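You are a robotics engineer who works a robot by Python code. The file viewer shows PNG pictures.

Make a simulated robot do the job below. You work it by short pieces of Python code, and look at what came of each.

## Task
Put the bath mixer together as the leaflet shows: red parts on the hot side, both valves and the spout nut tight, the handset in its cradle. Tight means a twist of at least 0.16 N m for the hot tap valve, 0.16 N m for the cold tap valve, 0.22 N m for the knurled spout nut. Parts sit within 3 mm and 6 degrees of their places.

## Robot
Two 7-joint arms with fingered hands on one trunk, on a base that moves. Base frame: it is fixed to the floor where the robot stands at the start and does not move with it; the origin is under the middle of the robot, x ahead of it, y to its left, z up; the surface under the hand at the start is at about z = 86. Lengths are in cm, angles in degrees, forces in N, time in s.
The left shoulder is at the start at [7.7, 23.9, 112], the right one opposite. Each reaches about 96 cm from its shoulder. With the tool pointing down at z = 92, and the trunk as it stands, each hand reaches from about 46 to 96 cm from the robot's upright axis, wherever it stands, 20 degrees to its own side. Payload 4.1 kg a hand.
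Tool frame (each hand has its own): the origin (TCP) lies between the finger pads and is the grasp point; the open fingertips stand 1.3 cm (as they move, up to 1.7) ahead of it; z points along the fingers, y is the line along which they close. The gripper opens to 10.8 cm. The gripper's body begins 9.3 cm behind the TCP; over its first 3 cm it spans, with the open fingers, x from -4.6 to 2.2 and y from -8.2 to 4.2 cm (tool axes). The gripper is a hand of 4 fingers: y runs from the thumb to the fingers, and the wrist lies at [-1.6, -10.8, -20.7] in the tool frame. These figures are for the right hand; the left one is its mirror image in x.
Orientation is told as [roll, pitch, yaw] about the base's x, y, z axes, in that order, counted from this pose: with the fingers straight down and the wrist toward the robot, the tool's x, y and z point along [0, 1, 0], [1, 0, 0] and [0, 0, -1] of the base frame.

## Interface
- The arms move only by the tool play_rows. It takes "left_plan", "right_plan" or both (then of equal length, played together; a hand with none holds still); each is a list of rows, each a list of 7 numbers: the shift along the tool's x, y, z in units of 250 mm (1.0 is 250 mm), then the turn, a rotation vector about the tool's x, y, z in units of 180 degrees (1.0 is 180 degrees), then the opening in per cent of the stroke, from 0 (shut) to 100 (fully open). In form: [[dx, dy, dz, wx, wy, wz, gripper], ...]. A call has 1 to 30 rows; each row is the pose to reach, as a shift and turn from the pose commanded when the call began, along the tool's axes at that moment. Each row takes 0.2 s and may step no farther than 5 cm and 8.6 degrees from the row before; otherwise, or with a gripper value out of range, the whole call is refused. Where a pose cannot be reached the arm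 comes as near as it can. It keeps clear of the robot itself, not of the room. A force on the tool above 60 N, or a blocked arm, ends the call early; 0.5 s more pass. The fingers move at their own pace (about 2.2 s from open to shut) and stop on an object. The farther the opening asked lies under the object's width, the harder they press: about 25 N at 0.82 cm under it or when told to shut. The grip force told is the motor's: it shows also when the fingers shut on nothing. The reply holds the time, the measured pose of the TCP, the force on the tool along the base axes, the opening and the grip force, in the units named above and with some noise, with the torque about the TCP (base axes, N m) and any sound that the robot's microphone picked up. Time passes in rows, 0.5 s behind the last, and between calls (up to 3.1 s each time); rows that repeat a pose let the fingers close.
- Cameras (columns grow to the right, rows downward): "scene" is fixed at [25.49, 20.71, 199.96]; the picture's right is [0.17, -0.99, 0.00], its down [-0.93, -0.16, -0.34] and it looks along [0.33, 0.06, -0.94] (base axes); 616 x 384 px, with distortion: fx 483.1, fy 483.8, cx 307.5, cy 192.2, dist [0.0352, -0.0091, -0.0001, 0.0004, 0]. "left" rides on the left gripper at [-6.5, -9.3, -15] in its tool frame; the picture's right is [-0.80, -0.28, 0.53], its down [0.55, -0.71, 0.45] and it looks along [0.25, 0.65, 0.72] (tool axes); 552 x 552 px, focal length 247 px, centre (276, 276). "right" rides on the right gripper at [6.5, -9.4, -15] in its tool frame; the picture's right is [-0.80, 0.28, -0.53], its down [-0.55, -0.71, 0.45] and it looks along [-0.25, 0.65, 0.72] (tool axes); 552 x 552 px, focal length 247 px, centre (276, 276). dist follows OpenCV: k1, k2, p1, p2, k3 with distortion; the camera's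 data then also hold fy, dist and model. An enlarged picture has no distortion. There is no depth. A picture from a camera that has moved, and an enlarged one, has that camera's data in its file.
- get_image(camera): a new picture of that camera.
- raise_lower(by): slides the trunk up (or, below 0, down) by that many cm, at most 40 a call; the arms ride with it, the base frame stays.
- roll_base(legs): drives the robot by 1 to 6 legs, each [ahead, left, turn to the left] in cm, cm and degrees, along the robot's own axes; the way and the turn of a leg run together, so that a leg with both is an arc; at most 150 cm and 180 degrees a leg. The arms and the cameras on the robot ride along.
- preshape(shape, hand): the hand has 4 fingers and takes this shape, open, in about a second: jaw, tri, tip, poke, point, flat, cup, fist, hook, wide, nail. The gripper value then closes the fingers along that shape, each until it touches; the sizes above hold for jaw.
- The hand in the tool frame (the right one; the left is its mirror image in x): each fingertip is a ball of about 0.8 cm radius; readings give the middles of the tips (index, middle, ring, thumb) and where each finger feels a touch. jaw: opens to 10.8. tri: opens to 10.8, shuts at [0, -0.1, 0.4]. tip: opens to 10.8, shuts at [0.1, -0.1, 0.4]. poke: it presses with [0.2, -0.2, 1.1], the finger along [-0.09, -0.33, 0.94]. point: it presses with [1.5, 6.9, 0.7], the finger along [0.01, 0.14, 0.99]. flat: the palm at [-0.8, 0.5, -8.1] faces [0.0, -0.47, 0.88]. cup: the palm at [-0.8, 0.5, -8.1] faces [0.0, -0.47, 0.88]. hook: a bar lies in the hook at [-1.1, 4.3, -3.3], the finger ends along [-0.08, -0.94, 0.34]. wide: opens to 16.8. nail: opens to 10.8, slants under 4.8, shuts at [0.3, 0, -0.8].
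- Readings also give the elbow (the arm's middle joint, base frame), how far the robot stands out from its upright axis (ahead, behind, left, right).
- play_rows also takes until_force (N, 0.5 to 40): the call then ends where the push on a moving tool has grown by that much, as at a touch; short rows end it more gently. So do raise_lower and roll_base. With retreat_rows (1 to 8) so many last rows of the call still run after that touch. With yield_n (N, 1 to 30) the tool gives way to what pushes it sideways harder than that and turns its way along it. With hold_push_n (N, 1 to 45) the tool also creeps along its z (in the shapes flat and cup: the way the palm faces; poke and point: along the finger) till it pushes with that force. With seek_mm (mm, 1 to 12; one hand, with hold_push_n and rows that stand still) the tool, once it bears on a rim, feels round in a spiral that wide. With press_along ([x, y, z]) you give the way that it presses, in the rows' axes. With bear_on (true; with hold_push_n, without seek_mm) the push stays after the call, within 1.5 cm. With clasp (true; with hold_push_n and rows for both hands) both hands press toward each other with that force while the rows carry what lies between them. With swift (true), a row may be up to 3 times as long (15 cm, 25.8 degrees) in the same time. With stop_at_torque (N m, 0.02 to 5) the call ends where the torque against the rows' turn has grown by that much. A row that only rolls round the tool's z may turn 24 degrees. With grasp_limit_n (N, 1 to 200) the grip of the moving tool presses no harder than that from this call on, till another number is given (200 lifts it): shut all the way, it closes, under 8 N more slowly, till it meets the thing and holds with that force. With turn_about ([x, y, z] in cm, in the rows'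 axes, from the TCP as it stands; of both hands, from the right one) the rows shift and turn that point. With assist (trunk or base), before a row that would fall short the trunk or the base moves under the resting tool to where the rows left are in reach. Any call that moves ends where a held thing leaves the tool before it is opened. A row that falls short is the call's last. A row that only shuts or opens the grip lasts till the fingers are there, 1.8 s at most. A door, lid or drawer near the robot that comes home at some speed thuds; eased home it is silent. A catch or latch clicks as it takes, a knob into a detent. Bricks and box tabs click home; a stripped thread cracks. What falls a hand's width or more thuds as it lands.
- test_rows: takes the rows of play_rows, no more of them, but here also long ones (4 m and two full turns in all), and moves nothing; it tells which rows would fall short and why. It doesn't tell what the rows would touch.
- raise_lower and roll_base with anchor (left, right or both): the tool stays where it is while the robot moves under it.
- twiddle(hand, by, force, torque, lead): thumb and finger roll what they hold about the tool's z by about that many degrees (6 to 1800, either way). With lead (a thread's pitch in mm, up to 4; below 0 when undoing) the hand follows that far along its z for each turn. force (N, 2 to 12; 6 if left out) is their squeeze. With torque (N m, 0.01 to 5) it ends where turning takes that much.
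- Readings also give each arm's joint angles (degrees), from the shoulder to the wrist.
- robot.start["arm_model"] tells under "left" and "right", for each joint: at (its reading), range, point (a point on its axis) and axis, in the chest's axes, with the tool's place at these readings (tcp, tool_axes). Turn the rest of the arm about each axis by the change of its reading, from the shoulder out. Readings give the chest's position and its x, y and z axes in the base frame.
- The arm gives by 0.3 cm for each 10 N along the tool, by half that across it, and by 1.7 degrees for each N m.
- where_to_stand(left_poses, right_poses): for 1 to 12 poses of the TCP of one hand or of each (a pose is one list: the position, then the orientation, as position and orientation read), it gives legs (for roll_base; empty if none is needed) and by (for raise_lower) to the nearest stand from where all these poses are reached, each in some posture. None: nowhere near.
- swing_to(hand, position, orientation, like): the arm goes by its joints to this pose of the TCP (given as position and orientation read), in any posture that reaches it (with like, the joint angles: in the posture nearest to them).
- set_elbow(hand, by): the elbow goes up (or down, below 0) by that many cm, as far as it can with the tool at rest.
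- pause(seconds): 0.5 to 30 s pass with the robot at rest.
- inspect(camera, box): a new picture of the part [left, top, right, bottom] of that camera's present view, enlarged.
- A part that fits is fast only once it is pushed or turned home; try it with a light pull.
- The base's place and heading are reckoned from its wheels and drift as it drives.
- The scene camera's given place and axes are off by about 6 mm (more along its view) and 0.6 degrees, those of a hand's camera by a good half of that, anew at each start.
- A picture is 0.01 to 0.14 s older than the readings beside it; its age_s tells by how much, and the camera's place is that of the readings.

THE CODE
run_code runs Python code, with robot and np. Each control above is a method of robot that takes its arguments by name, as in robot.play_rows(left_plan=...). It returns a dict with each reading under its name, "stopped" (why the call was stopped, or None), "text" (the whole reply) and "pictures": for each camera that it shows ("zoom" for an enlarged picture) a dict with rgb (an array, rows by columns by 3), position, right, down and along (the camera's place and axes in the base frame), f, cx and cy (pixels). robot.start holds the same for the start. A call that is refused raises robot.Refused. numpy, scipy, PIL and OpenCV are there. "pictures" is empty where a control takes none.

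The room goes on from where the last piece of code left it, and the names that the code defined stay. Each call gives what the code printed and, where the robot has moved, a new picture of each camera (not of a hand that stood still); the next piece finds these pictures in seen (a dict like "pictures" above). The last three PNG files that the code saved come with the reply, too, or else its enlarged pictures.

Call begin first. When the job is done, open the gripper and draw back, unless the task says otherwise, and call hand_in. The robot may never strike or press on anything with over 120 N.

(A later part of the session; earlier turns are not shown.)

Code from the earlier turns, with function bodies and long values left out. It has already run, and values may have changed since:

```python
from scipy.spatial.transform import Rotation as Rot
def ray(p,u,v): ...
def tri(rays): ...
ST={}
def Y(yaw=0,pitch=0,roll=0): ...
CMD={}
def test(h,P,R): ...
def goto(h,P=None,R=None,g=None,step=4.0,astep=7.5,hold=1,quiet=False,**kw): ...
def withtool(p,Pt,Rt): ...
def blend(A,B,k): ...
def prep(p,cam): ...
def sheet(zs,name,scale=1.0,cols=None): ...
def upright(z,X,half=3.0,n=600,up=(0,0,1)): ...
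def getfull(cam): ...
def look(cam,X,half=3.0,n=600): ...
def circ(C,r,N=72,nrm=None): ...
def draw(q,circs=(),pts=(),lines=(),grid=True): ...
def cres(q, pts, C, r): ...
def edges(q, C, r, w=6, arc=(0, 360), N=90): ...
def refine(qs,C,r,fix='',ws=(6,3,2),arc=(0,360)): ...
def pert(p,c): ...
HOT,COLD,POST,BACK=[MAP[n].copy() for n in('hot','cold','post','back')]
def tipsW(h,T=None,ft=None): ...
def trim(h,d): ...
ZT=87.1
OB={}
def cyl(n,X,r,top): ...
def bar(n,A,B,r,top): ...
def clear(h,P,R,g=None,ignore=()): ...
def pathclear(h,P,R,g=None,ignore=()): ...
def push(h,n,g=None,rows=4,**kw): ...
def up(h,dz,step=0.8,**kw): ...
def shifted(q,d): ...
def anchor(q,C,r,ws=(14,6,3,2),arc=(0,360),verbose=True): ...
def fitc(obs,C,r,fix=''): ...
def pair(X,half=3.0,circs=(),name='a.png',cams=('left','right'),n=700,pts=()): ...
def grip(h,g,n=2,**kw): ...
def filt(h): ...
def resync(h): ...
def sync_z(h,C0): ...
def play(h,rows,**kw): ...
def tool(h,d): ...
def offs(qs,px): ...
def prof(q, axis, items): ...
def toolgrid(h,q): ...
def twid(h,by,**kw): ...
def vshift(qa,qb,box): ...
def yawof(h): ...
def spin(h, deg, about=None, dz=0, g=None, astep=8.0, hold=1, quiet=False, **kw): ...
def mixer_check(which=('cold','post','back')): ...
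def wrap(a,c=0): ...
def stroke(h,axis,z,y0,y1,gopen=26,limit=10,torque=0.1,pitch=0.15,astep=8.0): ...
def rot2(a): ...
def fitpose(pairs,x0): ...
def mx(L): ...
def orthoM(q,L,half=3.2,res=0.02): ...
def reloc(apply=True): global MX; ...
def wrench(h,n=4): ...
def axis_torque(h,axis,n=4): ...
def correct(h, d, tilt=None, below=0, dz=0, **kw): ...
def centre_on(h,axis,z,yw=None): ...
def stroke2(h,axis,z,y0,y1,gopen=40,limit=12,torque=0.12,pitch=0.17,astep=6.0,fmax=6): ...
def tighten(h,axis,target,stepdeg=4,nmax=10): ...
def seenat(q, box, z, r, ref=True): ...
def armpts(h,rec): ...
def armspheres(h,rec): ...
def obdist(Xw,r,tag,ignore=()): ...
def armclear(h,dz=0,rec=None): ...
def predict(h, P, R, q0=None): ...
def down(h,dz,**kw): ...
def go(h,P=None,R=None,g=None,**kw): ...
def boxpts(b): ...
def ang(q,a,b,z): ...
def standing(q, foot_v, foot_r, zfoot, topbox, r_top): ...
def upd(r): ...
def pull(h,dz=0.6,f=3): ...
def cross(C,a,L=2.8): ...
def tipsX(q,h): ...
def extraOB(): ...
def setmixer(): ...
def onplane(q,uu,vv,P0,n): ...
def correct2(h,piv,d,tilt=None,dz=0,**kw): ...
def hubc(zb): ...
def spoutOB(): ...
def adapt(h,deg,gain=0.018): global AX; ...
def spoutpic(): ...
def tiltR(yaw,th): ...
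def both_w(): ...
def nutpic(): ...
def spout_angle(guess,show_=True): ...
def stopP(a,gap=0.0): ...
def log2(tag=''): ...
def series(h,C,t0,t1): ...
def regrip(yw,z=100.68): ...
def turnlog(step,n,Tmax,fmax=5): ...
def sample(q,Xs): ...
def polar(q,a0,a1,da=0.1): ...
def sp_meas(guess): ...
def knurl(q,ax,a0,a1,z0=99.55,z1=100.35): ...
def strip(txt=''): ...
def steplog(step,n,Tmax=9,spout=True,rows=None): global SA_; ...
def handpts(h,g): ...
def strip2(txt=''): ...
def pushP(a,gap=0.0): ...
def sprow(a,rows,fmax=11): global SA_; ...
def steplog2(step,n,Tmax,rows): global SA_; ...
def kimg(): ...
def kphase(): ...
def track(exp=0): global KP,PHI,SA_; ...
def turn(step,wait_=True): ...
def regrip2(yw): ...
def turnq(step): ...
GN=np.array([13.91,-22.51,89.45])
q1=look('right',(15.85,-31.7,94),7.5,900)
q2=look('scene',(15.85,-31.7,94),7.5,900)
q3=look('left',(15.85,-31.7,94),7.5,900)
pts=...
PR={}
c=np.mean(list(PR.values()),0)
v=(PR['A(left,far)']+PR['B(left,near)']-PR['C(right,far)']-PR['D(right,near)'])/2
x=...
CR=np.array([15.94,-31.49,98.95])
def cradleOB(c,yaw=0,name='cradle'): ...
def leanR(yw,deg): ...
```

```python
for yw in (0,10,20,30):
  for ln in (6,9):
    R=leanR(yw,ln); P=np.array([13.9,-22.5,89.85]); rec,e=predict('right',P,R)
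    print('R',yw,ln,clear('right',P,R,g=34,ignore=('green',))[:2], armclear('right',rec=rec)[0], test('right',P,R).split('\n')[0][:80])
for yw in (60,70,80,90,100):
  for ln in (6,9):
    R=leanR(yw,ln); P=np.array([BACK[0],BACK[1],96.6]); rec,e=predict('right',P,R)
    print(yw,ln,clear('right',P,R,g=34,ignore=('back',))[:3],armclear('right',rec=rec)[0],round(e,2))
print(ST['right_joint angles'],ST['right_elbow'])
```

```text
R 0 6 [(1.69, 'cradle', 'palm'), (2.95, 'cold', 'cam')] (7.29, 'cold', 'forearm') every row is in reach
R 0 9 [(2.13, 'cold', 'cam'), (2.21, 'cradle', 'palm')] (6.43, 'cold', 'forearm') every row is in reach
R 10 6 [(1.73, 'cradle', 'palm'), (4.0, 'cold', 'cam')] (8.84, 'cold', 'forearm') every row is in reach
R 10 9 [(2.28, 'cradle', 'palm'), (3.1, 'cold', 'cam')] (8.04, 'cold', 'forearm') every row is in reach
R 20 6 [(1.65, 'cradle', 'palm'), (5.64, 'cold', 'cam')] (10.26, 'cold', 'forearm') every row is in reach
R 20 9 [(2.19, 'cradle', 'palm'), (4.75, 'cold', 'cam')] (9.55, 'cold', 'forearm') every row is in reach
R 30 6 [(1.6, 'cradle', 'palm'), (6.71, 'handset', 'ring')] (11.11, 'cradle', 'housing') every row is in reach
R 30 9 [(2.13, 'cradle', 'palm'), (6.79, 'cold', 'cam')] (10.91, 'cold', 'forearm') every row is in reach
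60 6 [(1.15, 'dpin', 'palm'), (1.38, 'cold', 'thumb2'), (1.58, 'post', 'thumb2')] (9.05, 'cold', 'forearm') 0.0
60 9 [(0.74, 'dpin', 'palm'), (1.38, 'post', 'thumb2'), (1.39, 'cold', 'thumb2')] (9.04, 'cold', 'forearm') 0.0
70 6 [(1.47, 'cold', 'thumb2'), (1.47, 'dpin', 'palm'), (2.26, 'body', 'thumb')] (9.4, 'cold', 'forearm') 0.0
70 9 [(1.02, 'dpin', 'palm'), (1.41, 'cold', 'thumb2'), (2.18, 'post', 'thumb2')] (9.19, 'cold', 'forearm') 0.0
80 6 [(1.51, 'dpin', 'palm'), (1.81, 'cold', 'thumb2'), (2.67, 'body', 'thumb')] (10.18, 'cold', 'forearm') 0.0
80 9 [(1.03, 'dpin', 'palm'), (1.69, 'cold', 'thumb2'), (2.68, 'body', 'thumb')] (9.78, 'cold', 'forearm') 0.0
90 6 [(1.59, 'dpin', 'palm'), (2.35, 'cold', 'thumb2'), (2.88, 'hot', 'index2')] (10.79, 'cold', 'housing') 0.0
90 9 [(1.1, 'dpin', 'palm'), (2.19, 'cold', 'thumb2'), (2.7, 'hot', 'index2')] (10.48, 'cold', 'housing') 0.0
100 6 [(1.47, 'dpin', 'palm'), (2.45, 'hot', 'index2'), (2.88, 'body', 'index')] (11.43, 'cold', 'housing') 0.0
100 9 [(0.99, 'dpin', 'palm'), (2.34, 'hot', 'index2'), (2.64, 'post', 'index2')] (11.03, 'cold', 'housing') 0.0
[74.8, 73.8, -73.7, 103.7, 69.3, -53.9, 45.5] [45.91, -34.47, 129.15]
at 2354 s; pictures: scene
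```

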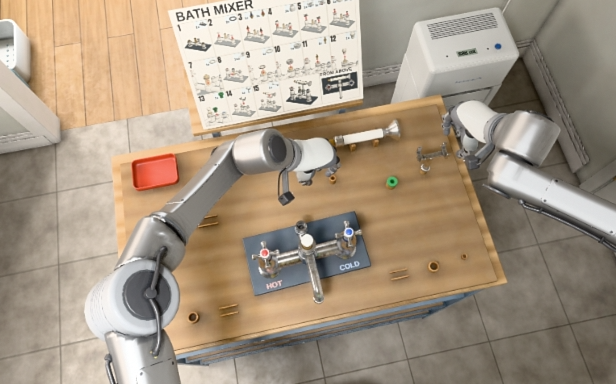

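```python
BC={'right':np.array([0.0,-0.03,0.4]),'left':np.array([0.0,-0.03,0.4])}
grip('right',33,1)
R=leanR(20,6)
go('right',(13.9,-22.4,105),R)
go('right',np.r_[GN[:2],93.0]-R@BC['right'],R,step=1.0,until_force=3)
qa=look('left',(14.5,-27,98),7,800); qb=look('right',(13.9,-22.5,90),3.5,800)
C=seenat(qb,(0,0,0,0),89.8,1.25,ref=False) if False else None
Cg,rg,eg=refine([qb],np.r_[GN[:2],89.85],0.62,fix='z',ws=(12,6,3)); print(Cg,rg,eg)
sheet([draw(qa),draw(qb,[(Cg,rg)])],'a.png')
```

```text
grip R cmd [ 13.99 -33.   107.  ] [ 0. -0. 10.] rd-cmd [-0.18  0.12 -0.03] [ 0.2 -0.2  0.1] F [-0.1  0.9  0.5] M [ 0.    0.   -0.01] w 3.52 gf 0.0 t 2354.5 >> right_mean force: [0.24, 0.11, -0.4]
 R cmd [ 13.89 -22.4  104.99] [-6. -0. 20.] rd-cmd [-0.11  0.   -0.11] [-0.1 -0.1  0.2] F [ 0.3  0.6 -0.6] M [0.   0.   0.01] w 3.78 gf 0.0 t 2355.8 
 R cmd [ 13.92 -22.46  93.4 ] [-6. -0. 20.] rd-cmd [-0.07  0.03  0.02] [-0.1 -0.1  0.2] F [0.8 1.  0. ] M [ 0.01 -0.   -0.02] w 3.78 gf 0.1 t 2361.0 
[ 13.9  -22.51  89.85] 0.6205091341671315 0.0013807555689373278
at 2361 s; pictures: scene, right, a.png
```

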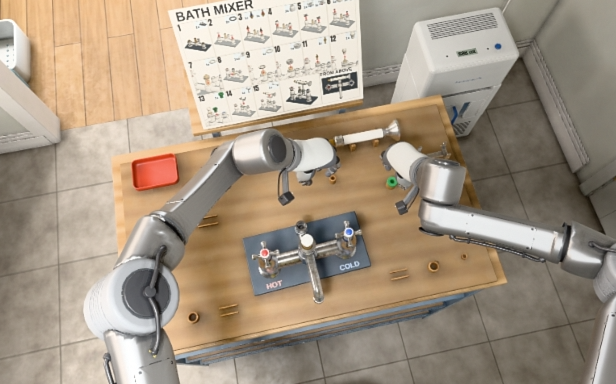

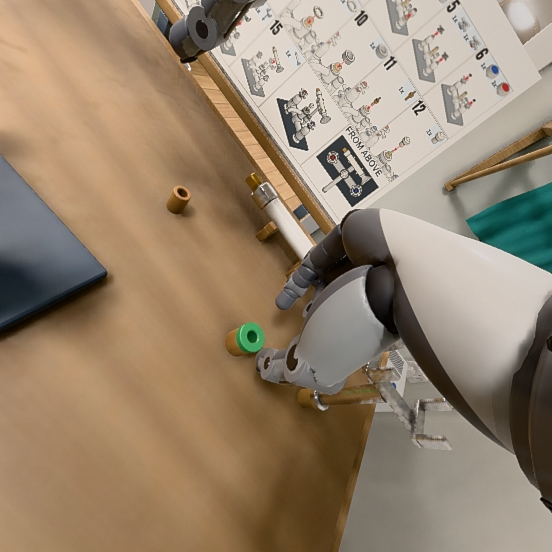

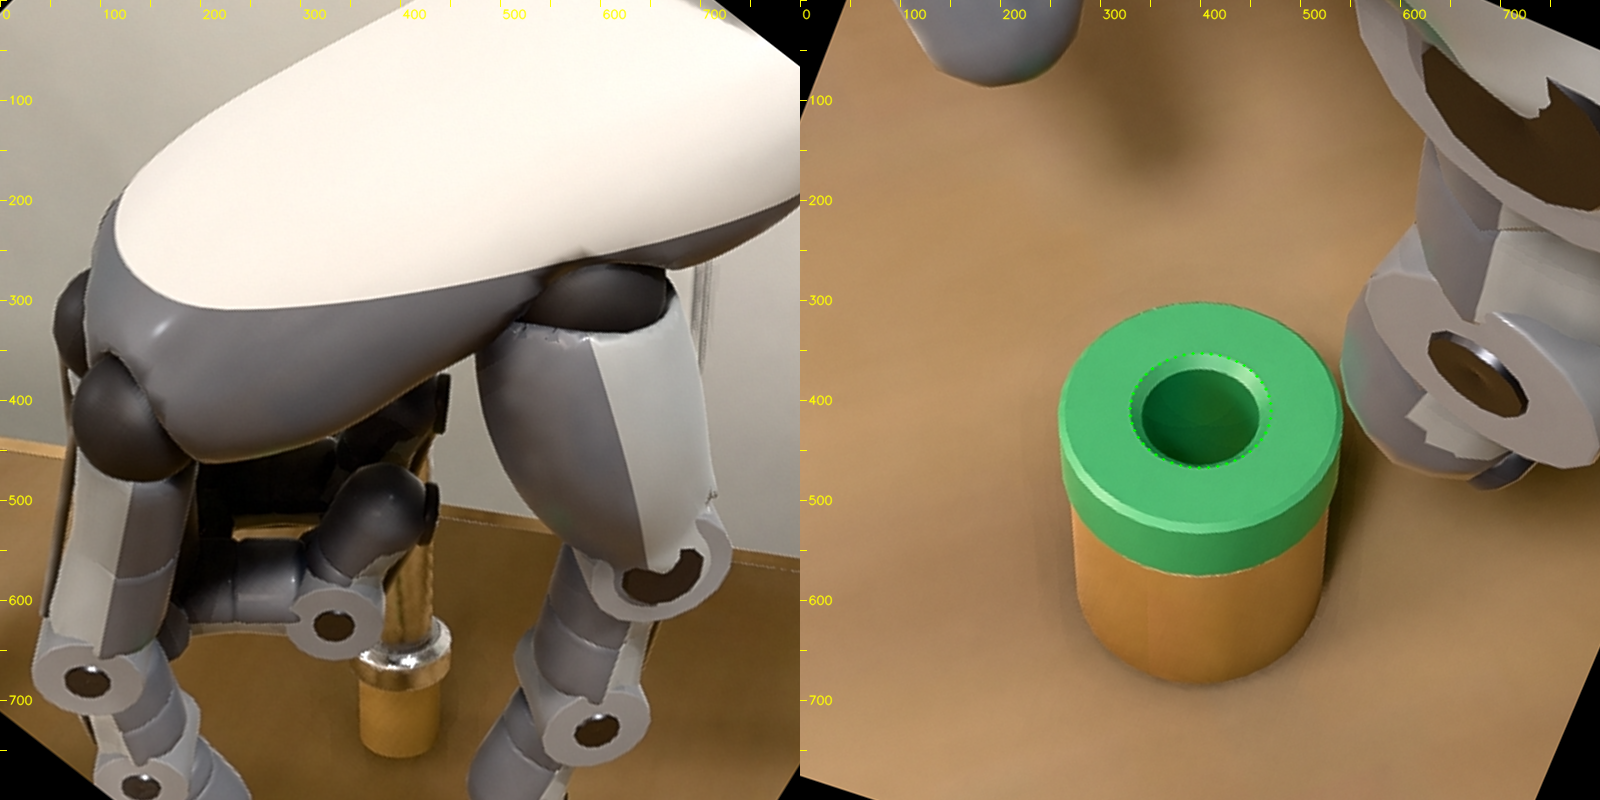

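```python
down('right',93.4-89.9,step=0.25,until=2.0)
print(ST['right_fingertips'])
qq=pair(GN,3.5,n=800)
```

```text
down R cmd [ 13.92 -22.46  89.9 ] [-6. -0. 20.] rd-cmd [-0.03 -0.06  0.01] [-0.1 -0.1  0.2] F [ 0.2 -0.2 -0.1] M [-0.01 -0.01  0.  ] w 3.78 gf 0.0 t 2364.3 >> right_mean force: [-0.05, 0.64, -0.08]
[[-0.01, 2.61, 0.36], [-0.88, -0.36, -5.06], [-2.67, -0.73, -5.87], [-0.24, -2.56, 0.24]]
at 2364 s; pictures: scene, right, a.png
```

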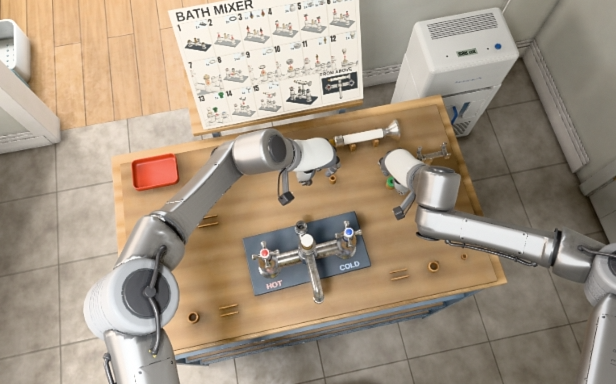

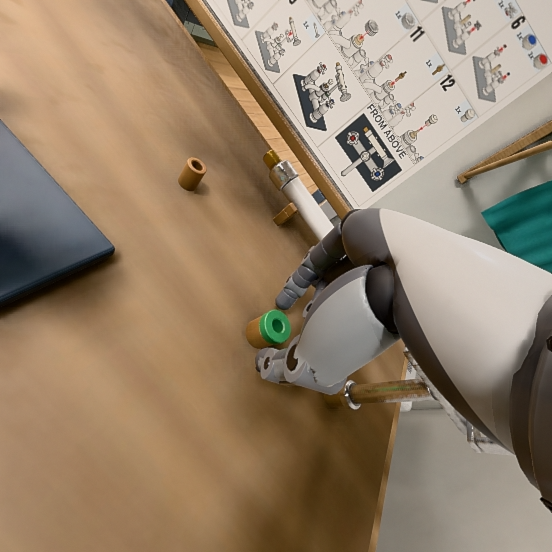

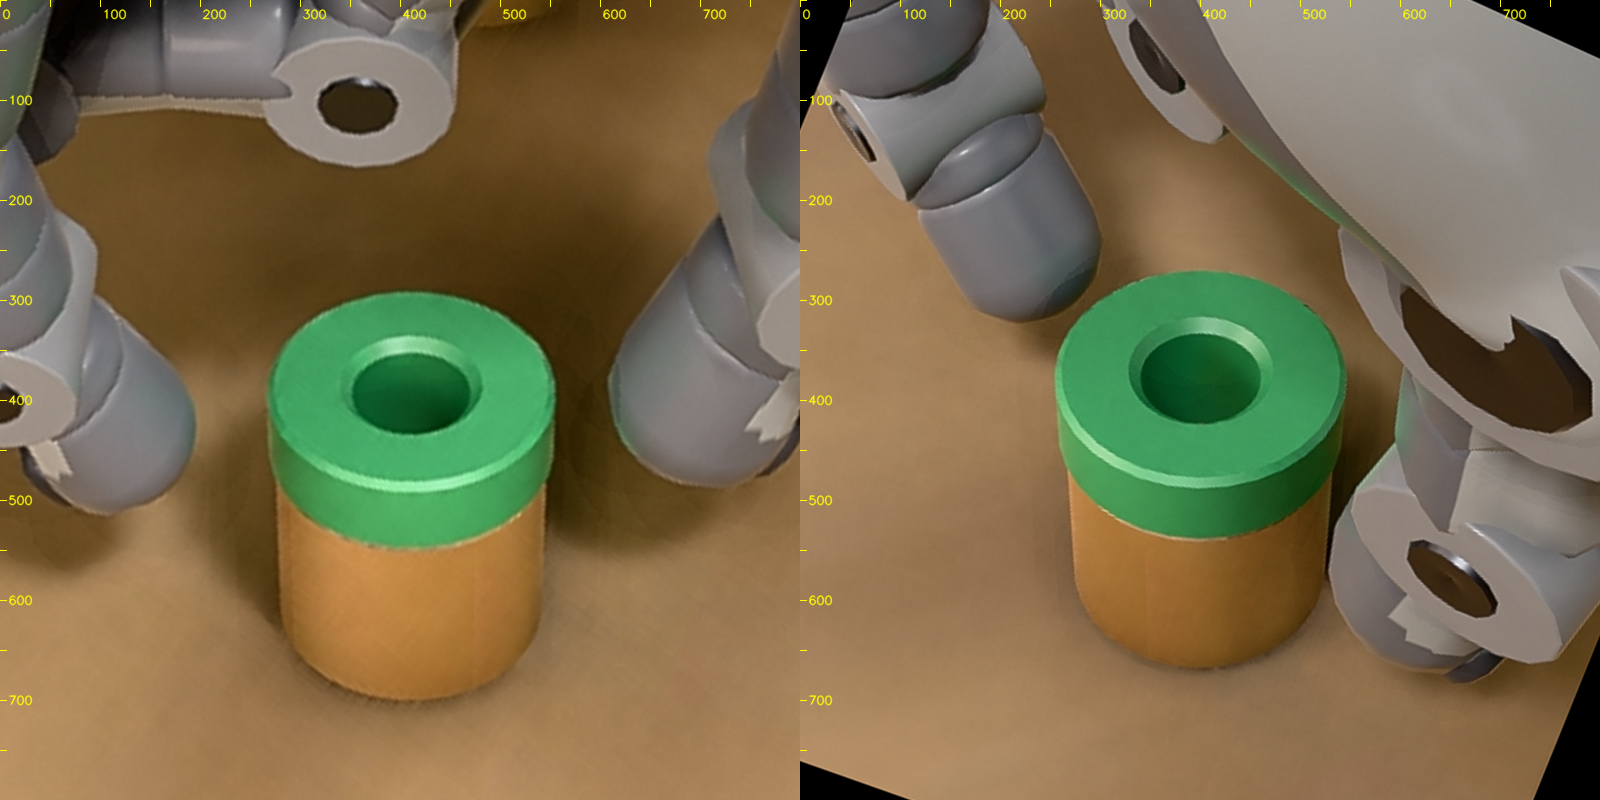

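```python
grip('right',0,3,grasp_limit_n=6)
grip('right',0,2,grasp_limit_n=10)
print(wrench('right',3))
pull('right',0.8,3)
up('right',2.6,step=0.4,until_force=3)
OB['green']=[(GN[:2].copy(),1.25,89.15)]
qq=pair(GN+[0,0,2.6],3.5,n=800)
```

```text
grip R cmd [ 13.92 -22.46  89.9 ] [-6. -0. 20.] rd-cmd [-0.05 -0.05  0.02] [-0.1 -0.1  0.2] F [ 1.  -0.4 -0.5] M [-0.02  0.01 -0.01] w 2.26 gf 6.2 t 2366.0 >> right_mean force: [-0.04, 0.06, 0.19] | right_touch: [[0.08, 1.18, 0.43], -, -, [0.1, -1.19, 0.31]]
grip R cmd [ 13.92 -22.46  89.9 ] [-6. -0. 20.] rd-cmd [-0.04 -0.07  0.02] [-0.1 -0.1  0.2] F [0.5 0.4 0. ] M [-0.01  0.   -0.04] w 2.11 gf 10.5 t 2366.9 >> right_mean force: [0.34, -0.42, 0.27] | right_touch: [[0.12, 1.16, 0.4], -, -, [0.05, -1.19, 0.28]]
(array([ 0.13, -0.49,  0.25]), array([-0.01,  0.01,  0.01]))
pull R cmd [ 13.92 -22.46  90.7 ] [-6. -0. 20.] rd-cmd [-0.04 -0.02 -0.11] [-0.1 -0.1  0.2] F [ 0.   0.6 -0.2] M [0.02 0.05 0.  ] w 2.09 gf 5.5 t 2371.0 >> right_mean force: [0.15, -0.6, -0.24] | right_touch: [[0.12, 1.23, 0.38], -, -, [0.11, -1.24, 0.31]]
 R cmd [ 13.91 -22.47  93.31] [-6. -0. 20.] rd-cmd [-0.1  -0.04  0.09] [-0.  -0.1  0.2] F [ 0.  -0.5  0.6] M [ 0.02 -0.02  0.  ] w 2.13 gf 4.9 t 2373.1 >> right_touch: [[0.14, 1.3, 0.33], -, -, [0.16, -1.2, 0.25]]
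at 2373 s; pictures: scene, right, a.png
```

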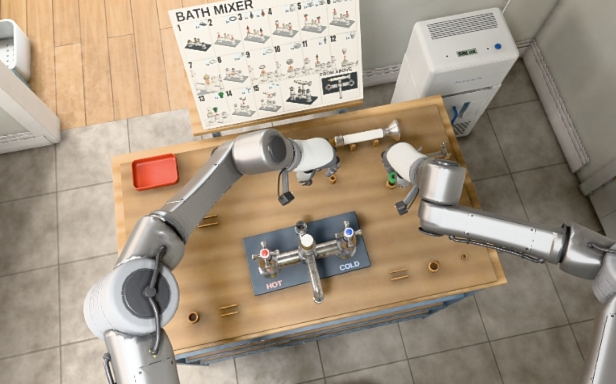

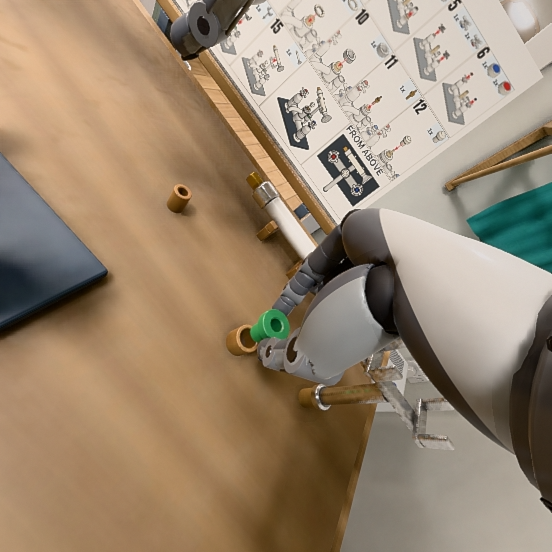

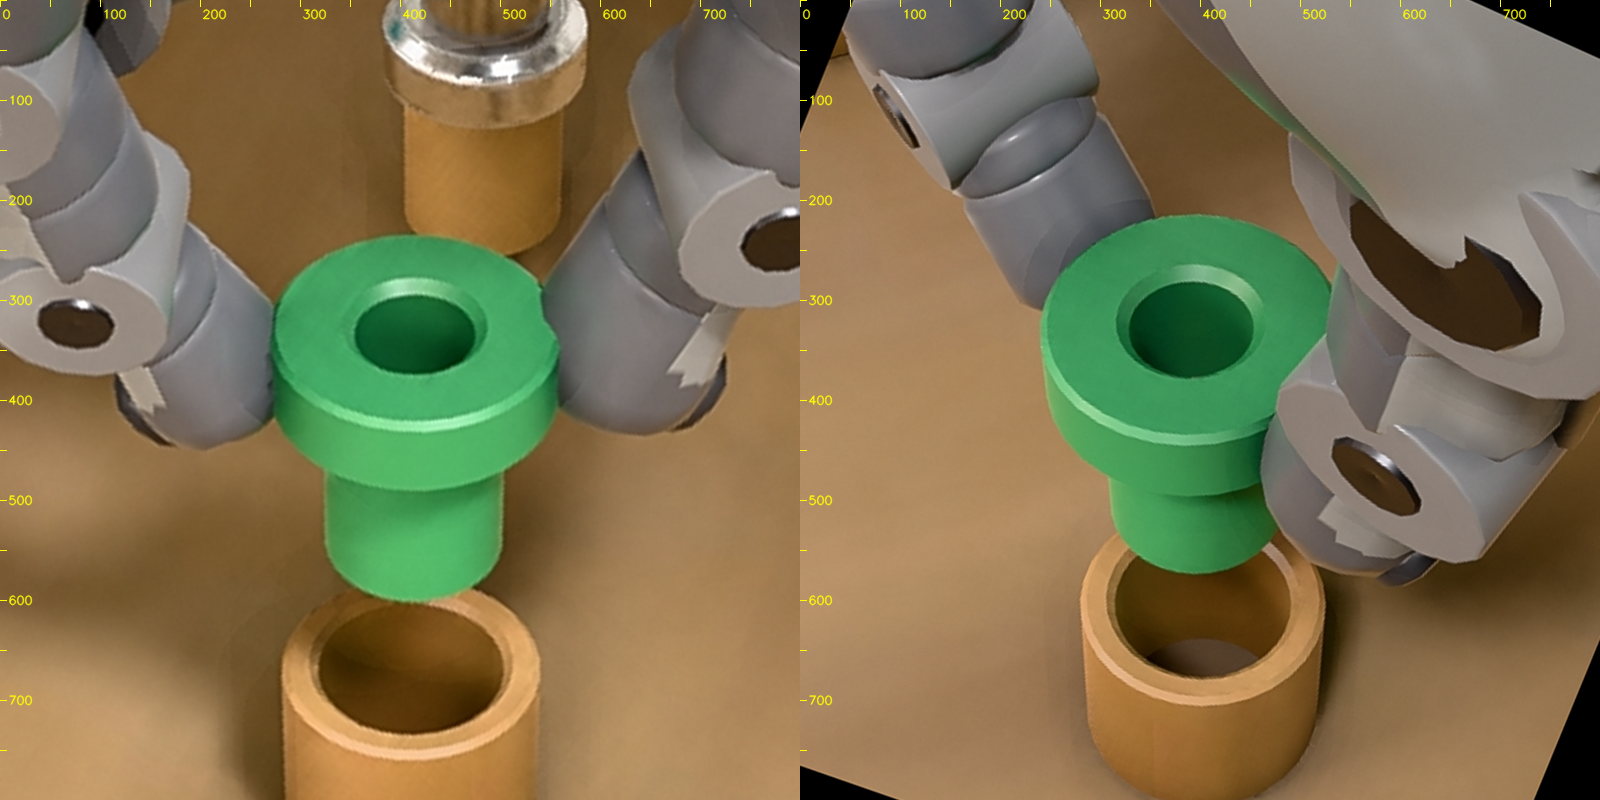

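```python
go('left',(14,10,108),Y(-65)); go('left',(10.5,18,106),Y(-62)); go('left',(10.5,18,99),Y(-62))
go('right',(13.9,-22.0,104),step=1.5)
R=leanR(72,6)
go('right',(12,-8,106),leanR(50,6),step=2.5,astep=5)
go('right',(10,1,105),R,step=2.0,astep=5)
ql=look('left',BACK,2.2,700); qr=look('right',BACK,2.2,700)
sheet([draw(ql,[(BACK,0.95)]),draw(qr,[(BACK,0.95)])],'a.png')
print(ST['left_joint angles'],ST['right_joint angles'])
```

```text
L cmd [ 14.     9.99 107.97] [ -0.  -0. -65.] rd-cmd [-0.05 -0.08 -0.12] [-0.3 -0.  -0. ] F [0.4 0.  0.2] M [ 0.02  0.02 -0.01] w 3.21 gf 0.1 t 2374.6 >> right_touch: [[0.12, 1.26, 0.36], -, -, [0.18, -1.19, 0.26]]
 L cmd [ 10.51  17.99 105.96] [  0.  -0. -62.] rd-cmd [ 0.06 -0.1  -0.19] [-0.3 -0.3  0. ] F [0.4 0.1 0.3] M [0.02 0.02 0.03] w 3.21 gf 0.0 t 2375.9 >> right_touch: [[0.12, 1.16, 0.43], -, -, [0.12, -1.2, 0.24]]
 L cmd [10.51 17.99 98.98] [  0.  -0. -62.] rd-cmd [ 0.08 -0.14 -0.11] [-0.3 -0.3  0. ] F [ 0.3  0.4 -0.1] M [-0.   -0.01 -0.01] w 3.21 gf 0.0 t 2377.0 >> right_touch: [[0.02, 1.16, 0.41], -, -, [0.16, -1.18, 0.23]]
 R cmd [ 13.9 -22.  104. ] [-6. -0. 20.] rd-cmd [-0.05 -0.04  0.03] [-0.  -0.1  0.2] F [0.1 0.2 0.1] M [-0.01 -0.01  0.02] w 2.17 gf 4.7 t 2380.0 >> right_touch: [[0.22, 1.18, 0.42], -, -, [0.05, -1.28, 0.32]]
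 R cmd [ 11.99  -7.99 106.01] [-6. -0. 50.] rd-cmd [-0.07  0.1   0.05] [ 0.1 -0.2 -0. ] F [-0.3  0.   0.1] M [ 0.02 -0.02  0.  ] w 2.1 gf 4.1 t 2381.9 >> right_touch: [[0.21, 1.21, 0.46], -, -, [0.06, -1.11, 0.28]]
 R cmd [  9.99   1.   105.  ] [-6. -0. 72.] rd-cmd [-0.14 -0.01  0.03] [ 0.   0.  -0.1] F [ 0.   0.6 -0.1] M [ 0.01 -0.    0.  ] w 2.15 gf 4.5 t 2383.6 >> right_touch: [[0.35, 1.34, 0.37], -, -, [0.11, -1.23, 0.31]]
[94.4, 58.2, -118.6, 81.8, -24.2, 28.6, 115.2] [84.3, 43.3, -75.6, 98.2, 85.7, -49.1, 0.2]
at 2384 s; pictures: scene, right, left, a.png
```

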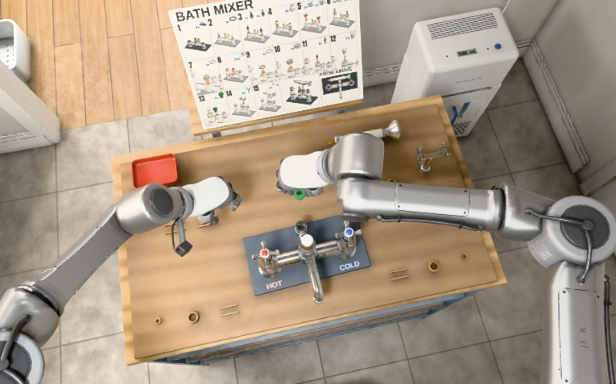

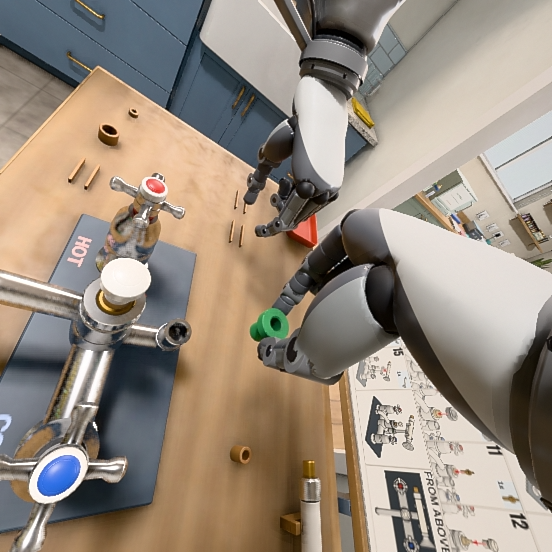

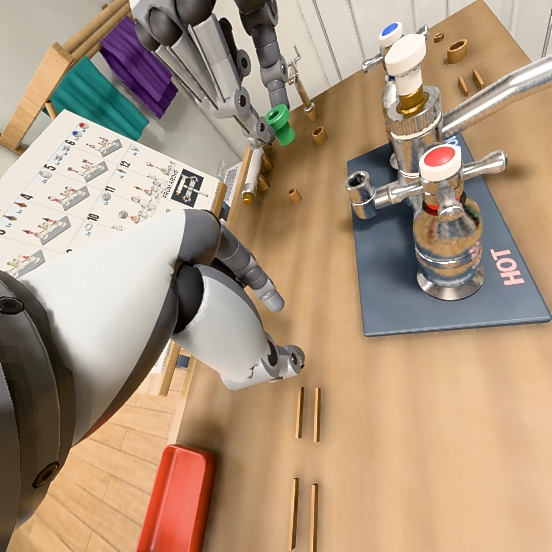

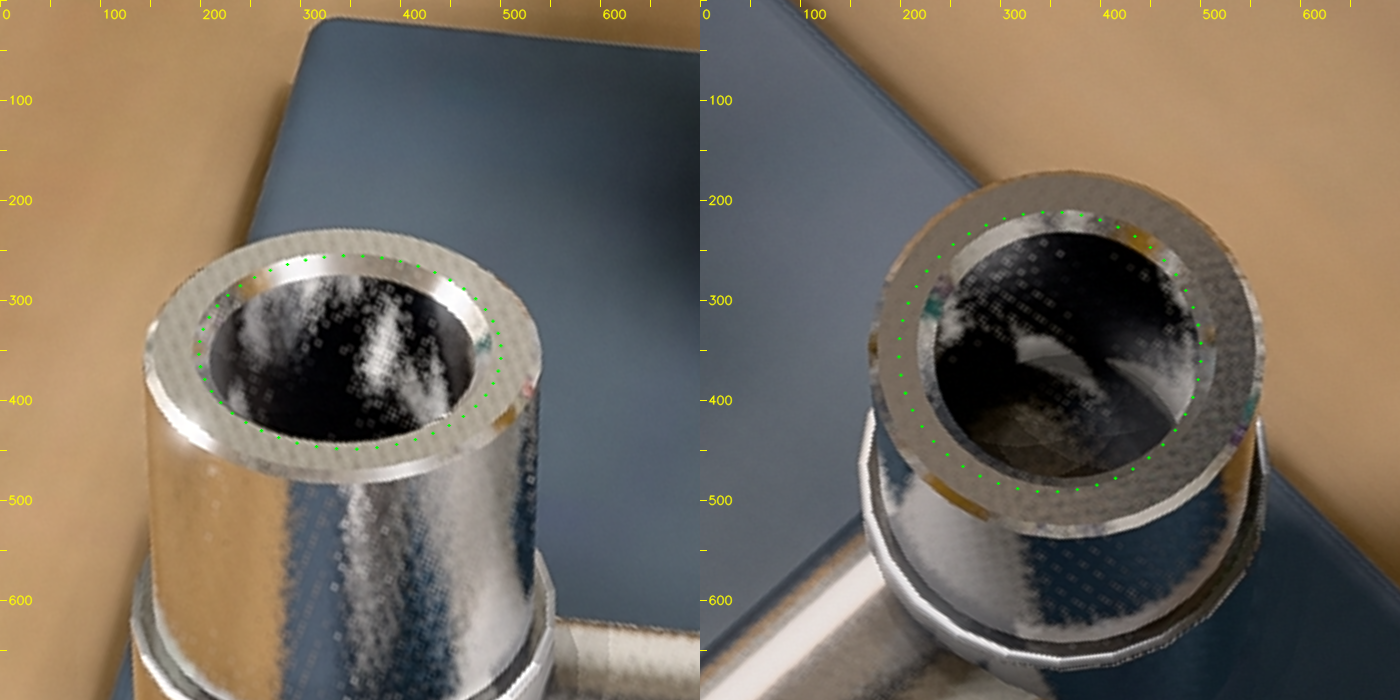

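```python
X,e=tri([ray(ql,342,347),ray(qr,366.5,347)]); print(X,e)
Cr=seenat(qr,(217,516,210,487),95.7,0.94,ref=False)
SO=np.r_[Cr[:2],95.7]
R=leanR(72,6)
go('right',np.r_[SO[:2],103]-R@np.array([0.12,0,0.4]),R,step=1.5)
go('right',np.r_[SO[:2],98.4]-R@np.array([0.12,0,0.4]),R,step=0.8,until_force=2.5)
qq=pair(SO+[0,0,1.2],3.2,n=800)
```

```text
[ 5.42  1.76 95.63] [0.019939262931791022, 0.019939262931791088]
  seen [ 5.43  1.7  95.74] r 0.938 res 0.0005
 R cmd [  5.51   1.69 103.39] [-6.  0. 72.] rd-cmd [-0.02  0.17 -0.21] [ 0.   0.  -0.1] F [0.4 0.8 0.7] M [-0.03 -0.02 -0.01] w 2.06 gf 4.7 t 2385.1 >> right_touch: [[0.33, 1.33, 0.44], -, -, [0.04, -1.27, 0.32]]
 R cmd [ 5.5   1.68 98.81] [-6.  0. 72.] rd-cmd [-0.04  0.02 -0.03] [ 0.   0.  -0.1] F [ 0.6 -0.1 -0.7] M [-0.03 -0.01  0.  ] w 1.94 gf 4.1 t 2387.8 >> right_touch: [[0.26, 1.32, 0.45], -, -, [0.09, -1.2, 0.29]]
at 2388 s; pictures: scene, right, a.png
```

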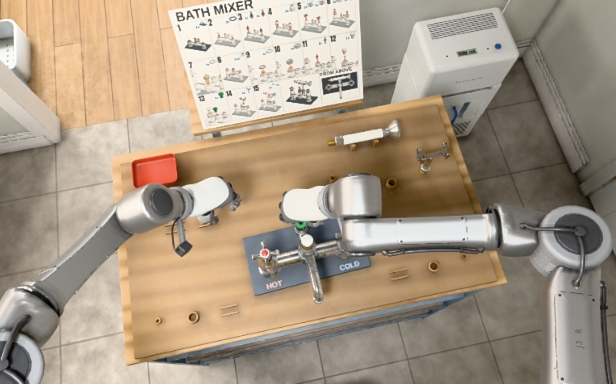

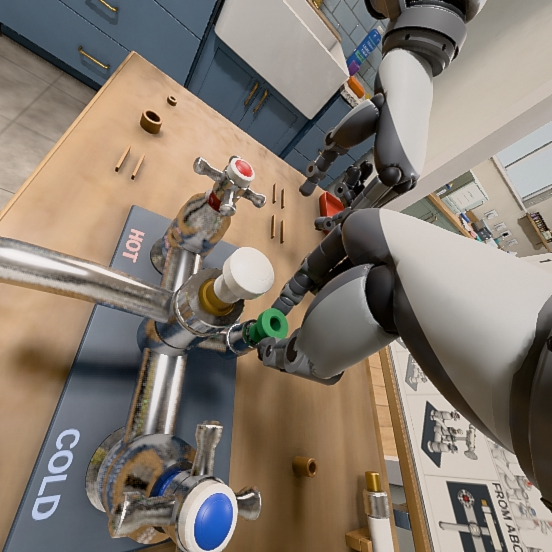

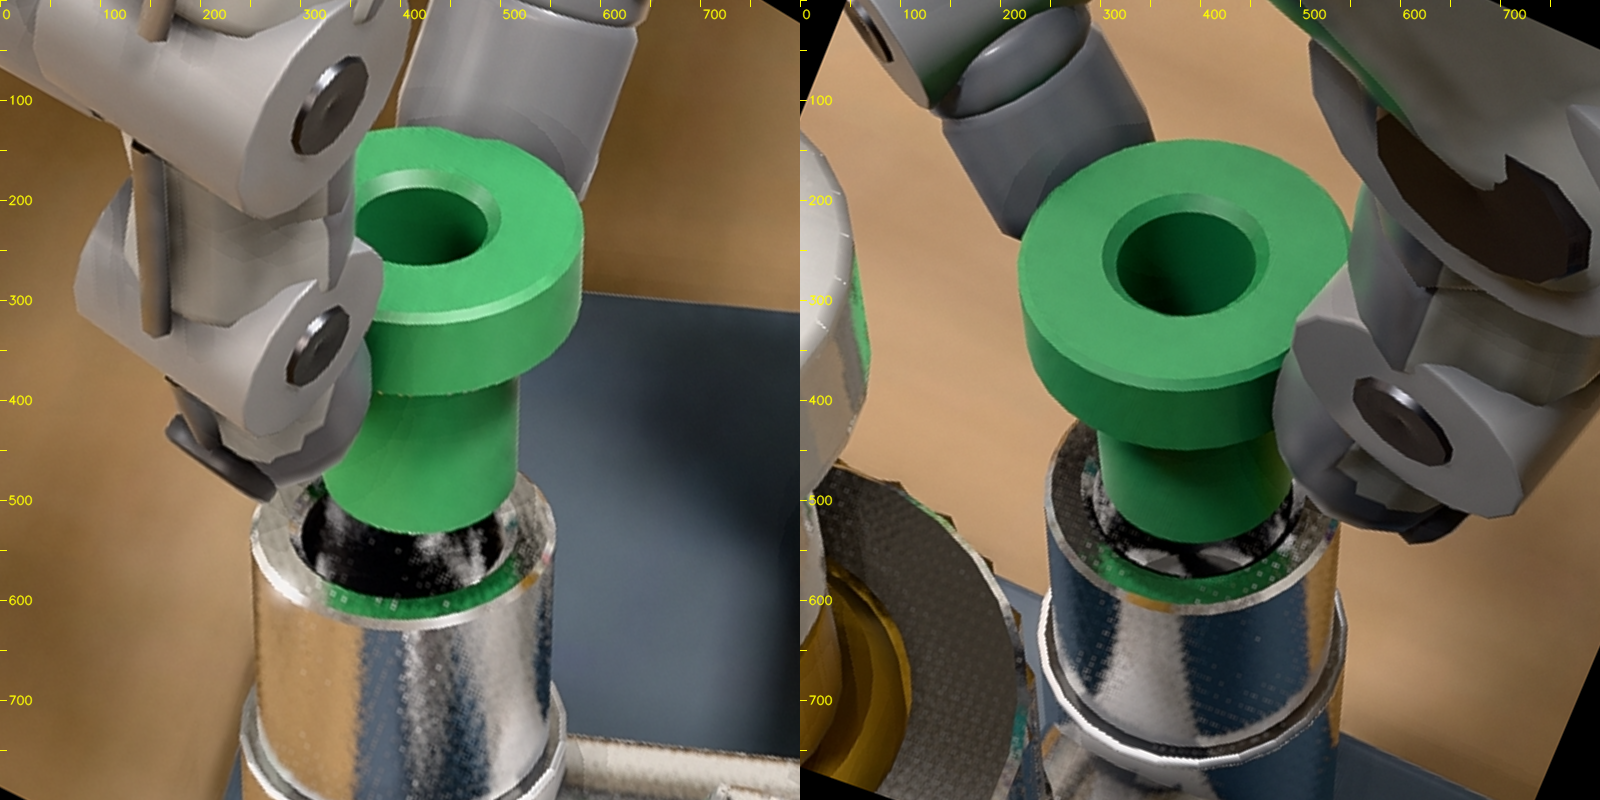

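```python
d=offs(qq,[16.5,2]); t=offs(qq,[3,-10])/2.4; print(d,t)
correct('right',d,t*0.8,below=2.45,dz=-0.2)
down('right',1.2,step=0.08,until=2.0)
qq=pair(SO+[0,0,0.8],3.2,n=800)
```

```text
[-0.12 -0.09  0.  ] [-0.02  0.03  0.  ]
 R cmd [ 5.65  1.71 98.61] [-4.9 -1.  72. ] rd-cmd [-0.06  0.01 -0.06] [ 0.3  0.2 -0.1] F [ 1.4 -0.2  0.1] M [-0.01  0.01  0.02] w 1.94 gf 4.3 t 2389.1 >> right_mean force: [-0.04, -0.03, -0.06] | right_touch: [[0.38, 1.15, 0.34], -, -, [0.07, -1.13, 0.27]]
down R cmd [ 5.65  1.71 97.41] [-4.9 -1.  72. ] rd-cmd [0.03 0.13 0.02] [ 0.3  0.2 -0.1] F [ 0.3 -1.1  0.6] M [ 0.    0.   -0.02] w 1.99 gf 4.5 t 2392.7 >> right_mean force: [-0.18, 0.2, -0.43] | right_touch: [[0.31, 1.26, 0.36], -, -, [0.17, -1.17, 0.33]]
at 2393 s; pictures: scene, right, a.png
```

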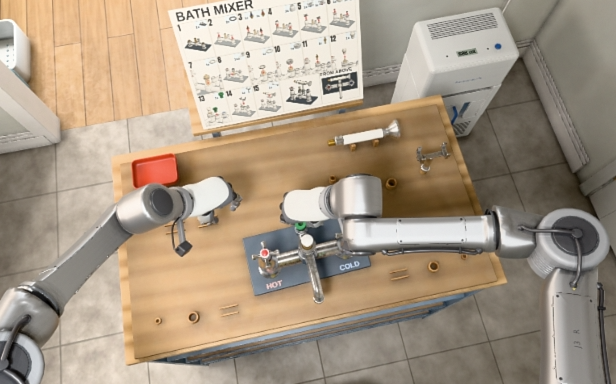

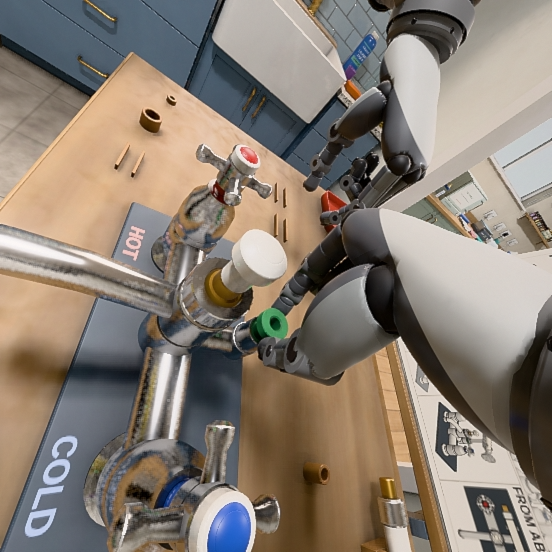

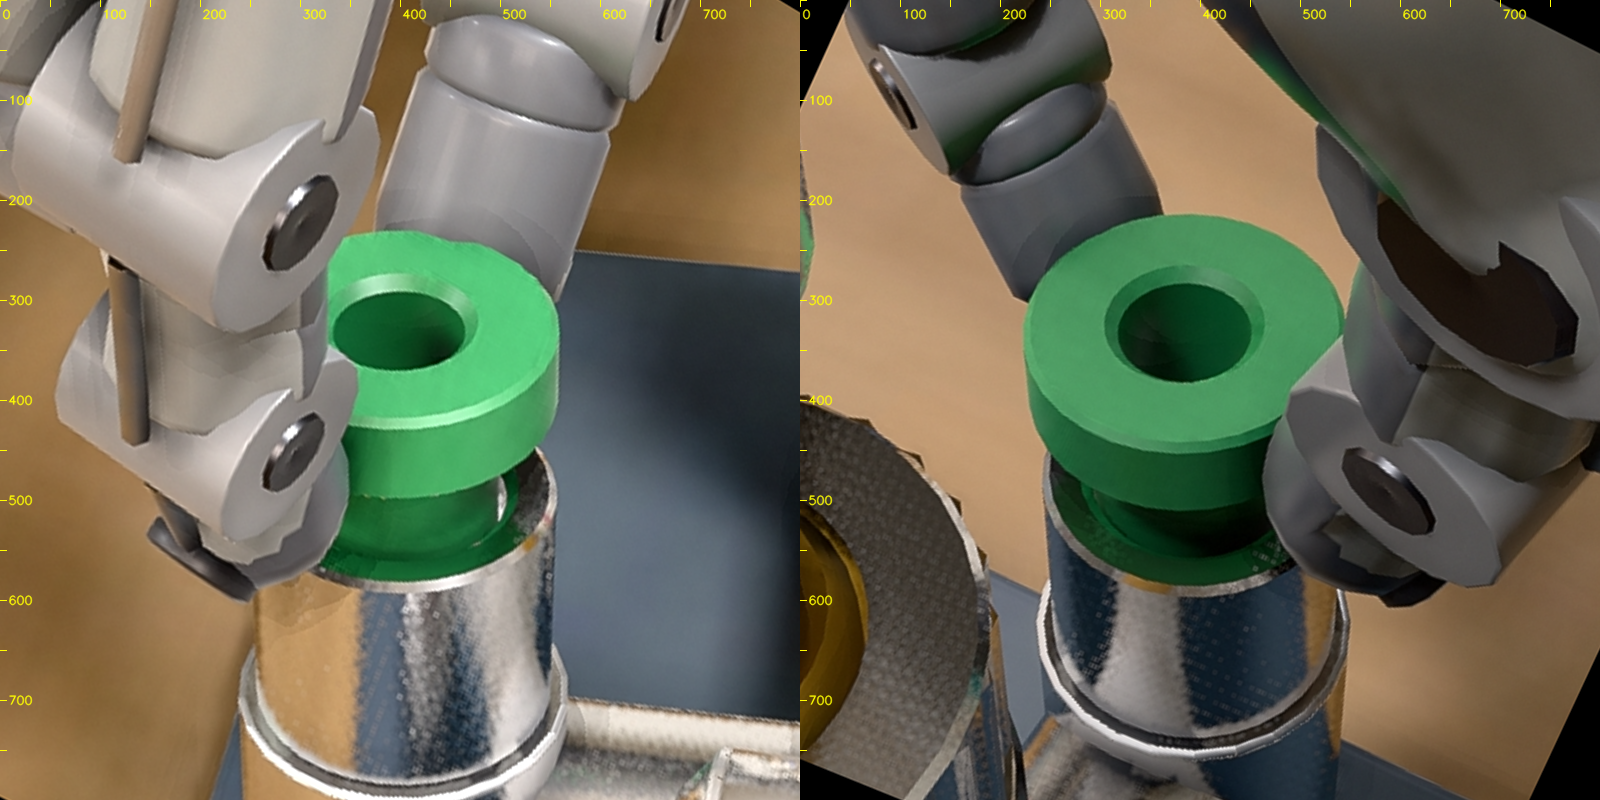

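```python
d=offs(qq,[-3,-8]); print(d)
correct('right',d)
down('right',1.2,step=0.07,until=2.0)
qq=pair(SO+[0,0,0.4],3.2,n=800)
```

```text
[0.01 0.08 0.  ]
 R cmd [ 5.65  1.63 97.41] [-4.9 -1.  72. ] rd-cmd [0.03 0.21 0.02] [ 0.3  0.2 -0.1] F [-0.4  0.1  0. ] M [-0.02 -0.   -0.03] w 1.99 gf 4.5 t 2393.4 >> right_mean force: [0.0, -0.38, 0.1] | right_touch: [[0.31, 1.17, 0.4], -, -, [0.05, -1.23, 0.25]]
down R cmd [ 5.65  1.63 96.46] [-4.9 -1.  72. ] rd-cmd [ 0.   -0.01  0.  ] [ 0.3  0.2 -0.1] F [ 0.2 -0.1  1.1] M [-0.01 -0.01 -0.01] w 1.91 gf 5.6 t 2397.7 >> right_touch: [[0.27, 1.21, 0.37], -, -, [0.1, -1.13, 0.33]] | stopped in row 19 (right hand): the force on the tool changed by as much as was asked; the commanded pose now lies on the row's line, as far along as the tool got
at 2398 s; pictures: scene, right, a.png
```

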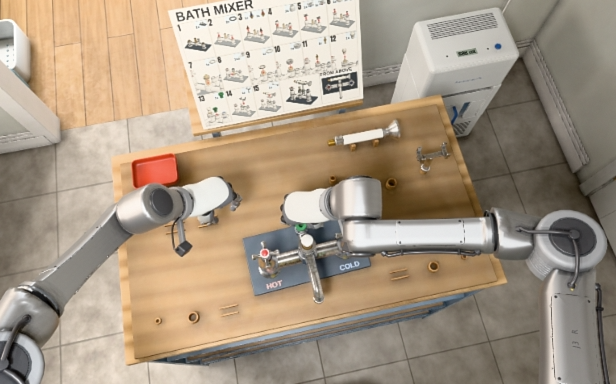

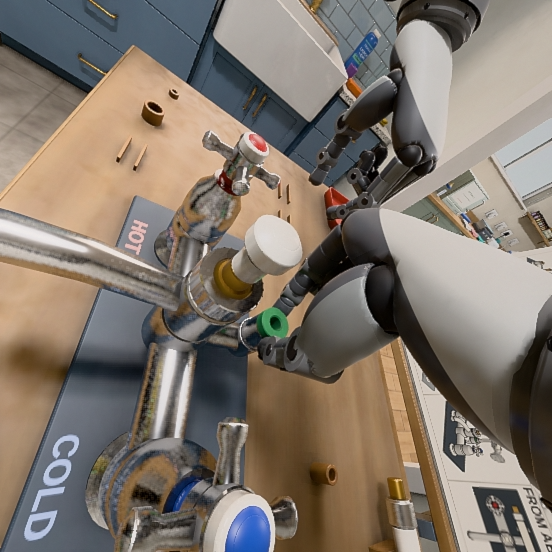

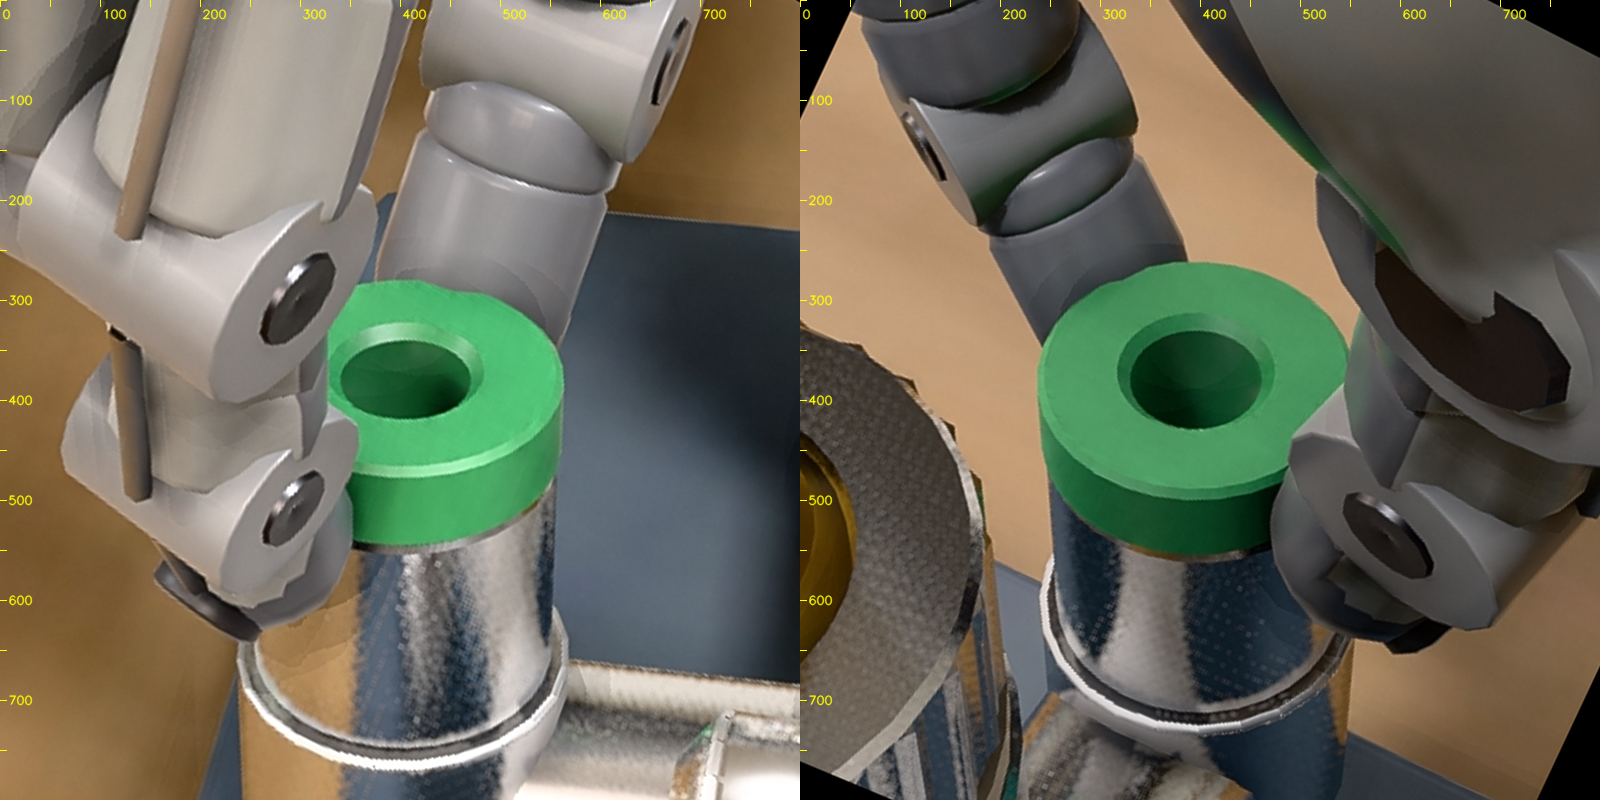

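```python
grip('right',31,2)
up('right',2.2,step=0.4,until_force=3)
grip('right',0,2,grasp_limit_n=12)
R=leanR(78,-2); goto('right',np.r_[SO[:2],98.0]-R@np.array([0.18,-0.15,0.4]),R,step=0.4,astep=3)
print(clear('right',CMD['right'][0]-[0,0,1],R,ignore=('back',)))
down('right',1.4,step=0.1,until=2.0)
push('right',5,rows=5)
push('right',9,rows=8)
qq=pair(SO+[0,0,0.6],3.2,n=800)
```

```text
grip R cmd [ 5.65  1.63 96.46] [-4.9 -1.  72. ] rd-cmd [-0.   -0.02 -0.05] [ 0.3  0.2 -0.1] F [ 0.4 -0.5  0.6] M [ 0.    0.03 -0.03] w 3.07 gf 0.0 t 2399.3 >> right_mean force: [-0.15, -0.06, 0.4]
 R cmd [ 5.65  1.64 98.62] [-4.8 -1.  72. ] rd-cmd [ 0.    0.05 -0.03] [ 0.2  0.2 -0.1] F [0.5 0.  0. ] M [-0.01 -0.01  0.01] w 3.07 gf 0.0 t 2400.9 
grip R cmd [ 5.65  1.64 98.62] [-4.8 -1.  72. ] rd-cmd [ 0.    0.05 -0.04] [ 0.2  0.2 -0.1] F [-0.2 -0.2  0.5] M [-0.01 -0.03  0.02] w 0.0 gf 11.8 t 2402.6 >> right_mean force: [-0.09, -0.14, -0.03]
 R cmd [ 5.65  1.81 98.39] [ 2.  0. 78.] rd-cmd [-0.19  0.04 -0.01] [ 0.1 -0.1 -0. ] F [-0.5  1.  -0.3] M [0.01 0.01 0.01] w 0.0 gf 11.7 t 2404.1 
[(3.04, 'spout', 'thumb1'), (3.09, 'post', 'thumb1'), (3.28, 'cold', 'thumb2')]
down R cmd [ 5.65  1.81 97.83] [ 2.  0. 78.] rd-cmd [-0.04 -0.04  0.  ] [-0.  -0.1  0. ] F [-1.1 -1.7  1.1] M [ 0.   -0.02  0.  ] w 0.0 gf 11.8 t 2406.5 >> stopped in row 9 (right hand): the force on the tool changed by as much as was asked; the commanded pose now lies on the row's line, as far along as the tool got
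push R cmd [ 5.65  1.81 97.79] [ 2.  0. 78.] rd-cmd [ 0.01 -0.03  0.  ] [ 0.1 -0.2 -0.1] F [-1.  -2.8  5.2] M [-0.05  0.05  0.02] w 0.0 gf 12.5 t 2408.0 >> right_mean force: [0.51, -2.68, 4.83]
push R cmd [ 5.65  1.81 97.76] [ 2.  0. 78.] rd-cmd [ 0.   -0.02  0.  ] [ 0.1 -0.3 -0.1] F [-1.1 -3.2 10.4] M [-0.09  0.07  0.  ] w 0.0 gf 12.3 t 2410.1 >> right_mean force: [0.81, -2.84, 8.24]
at 2410 s; pictures: scene, right, a.png
```

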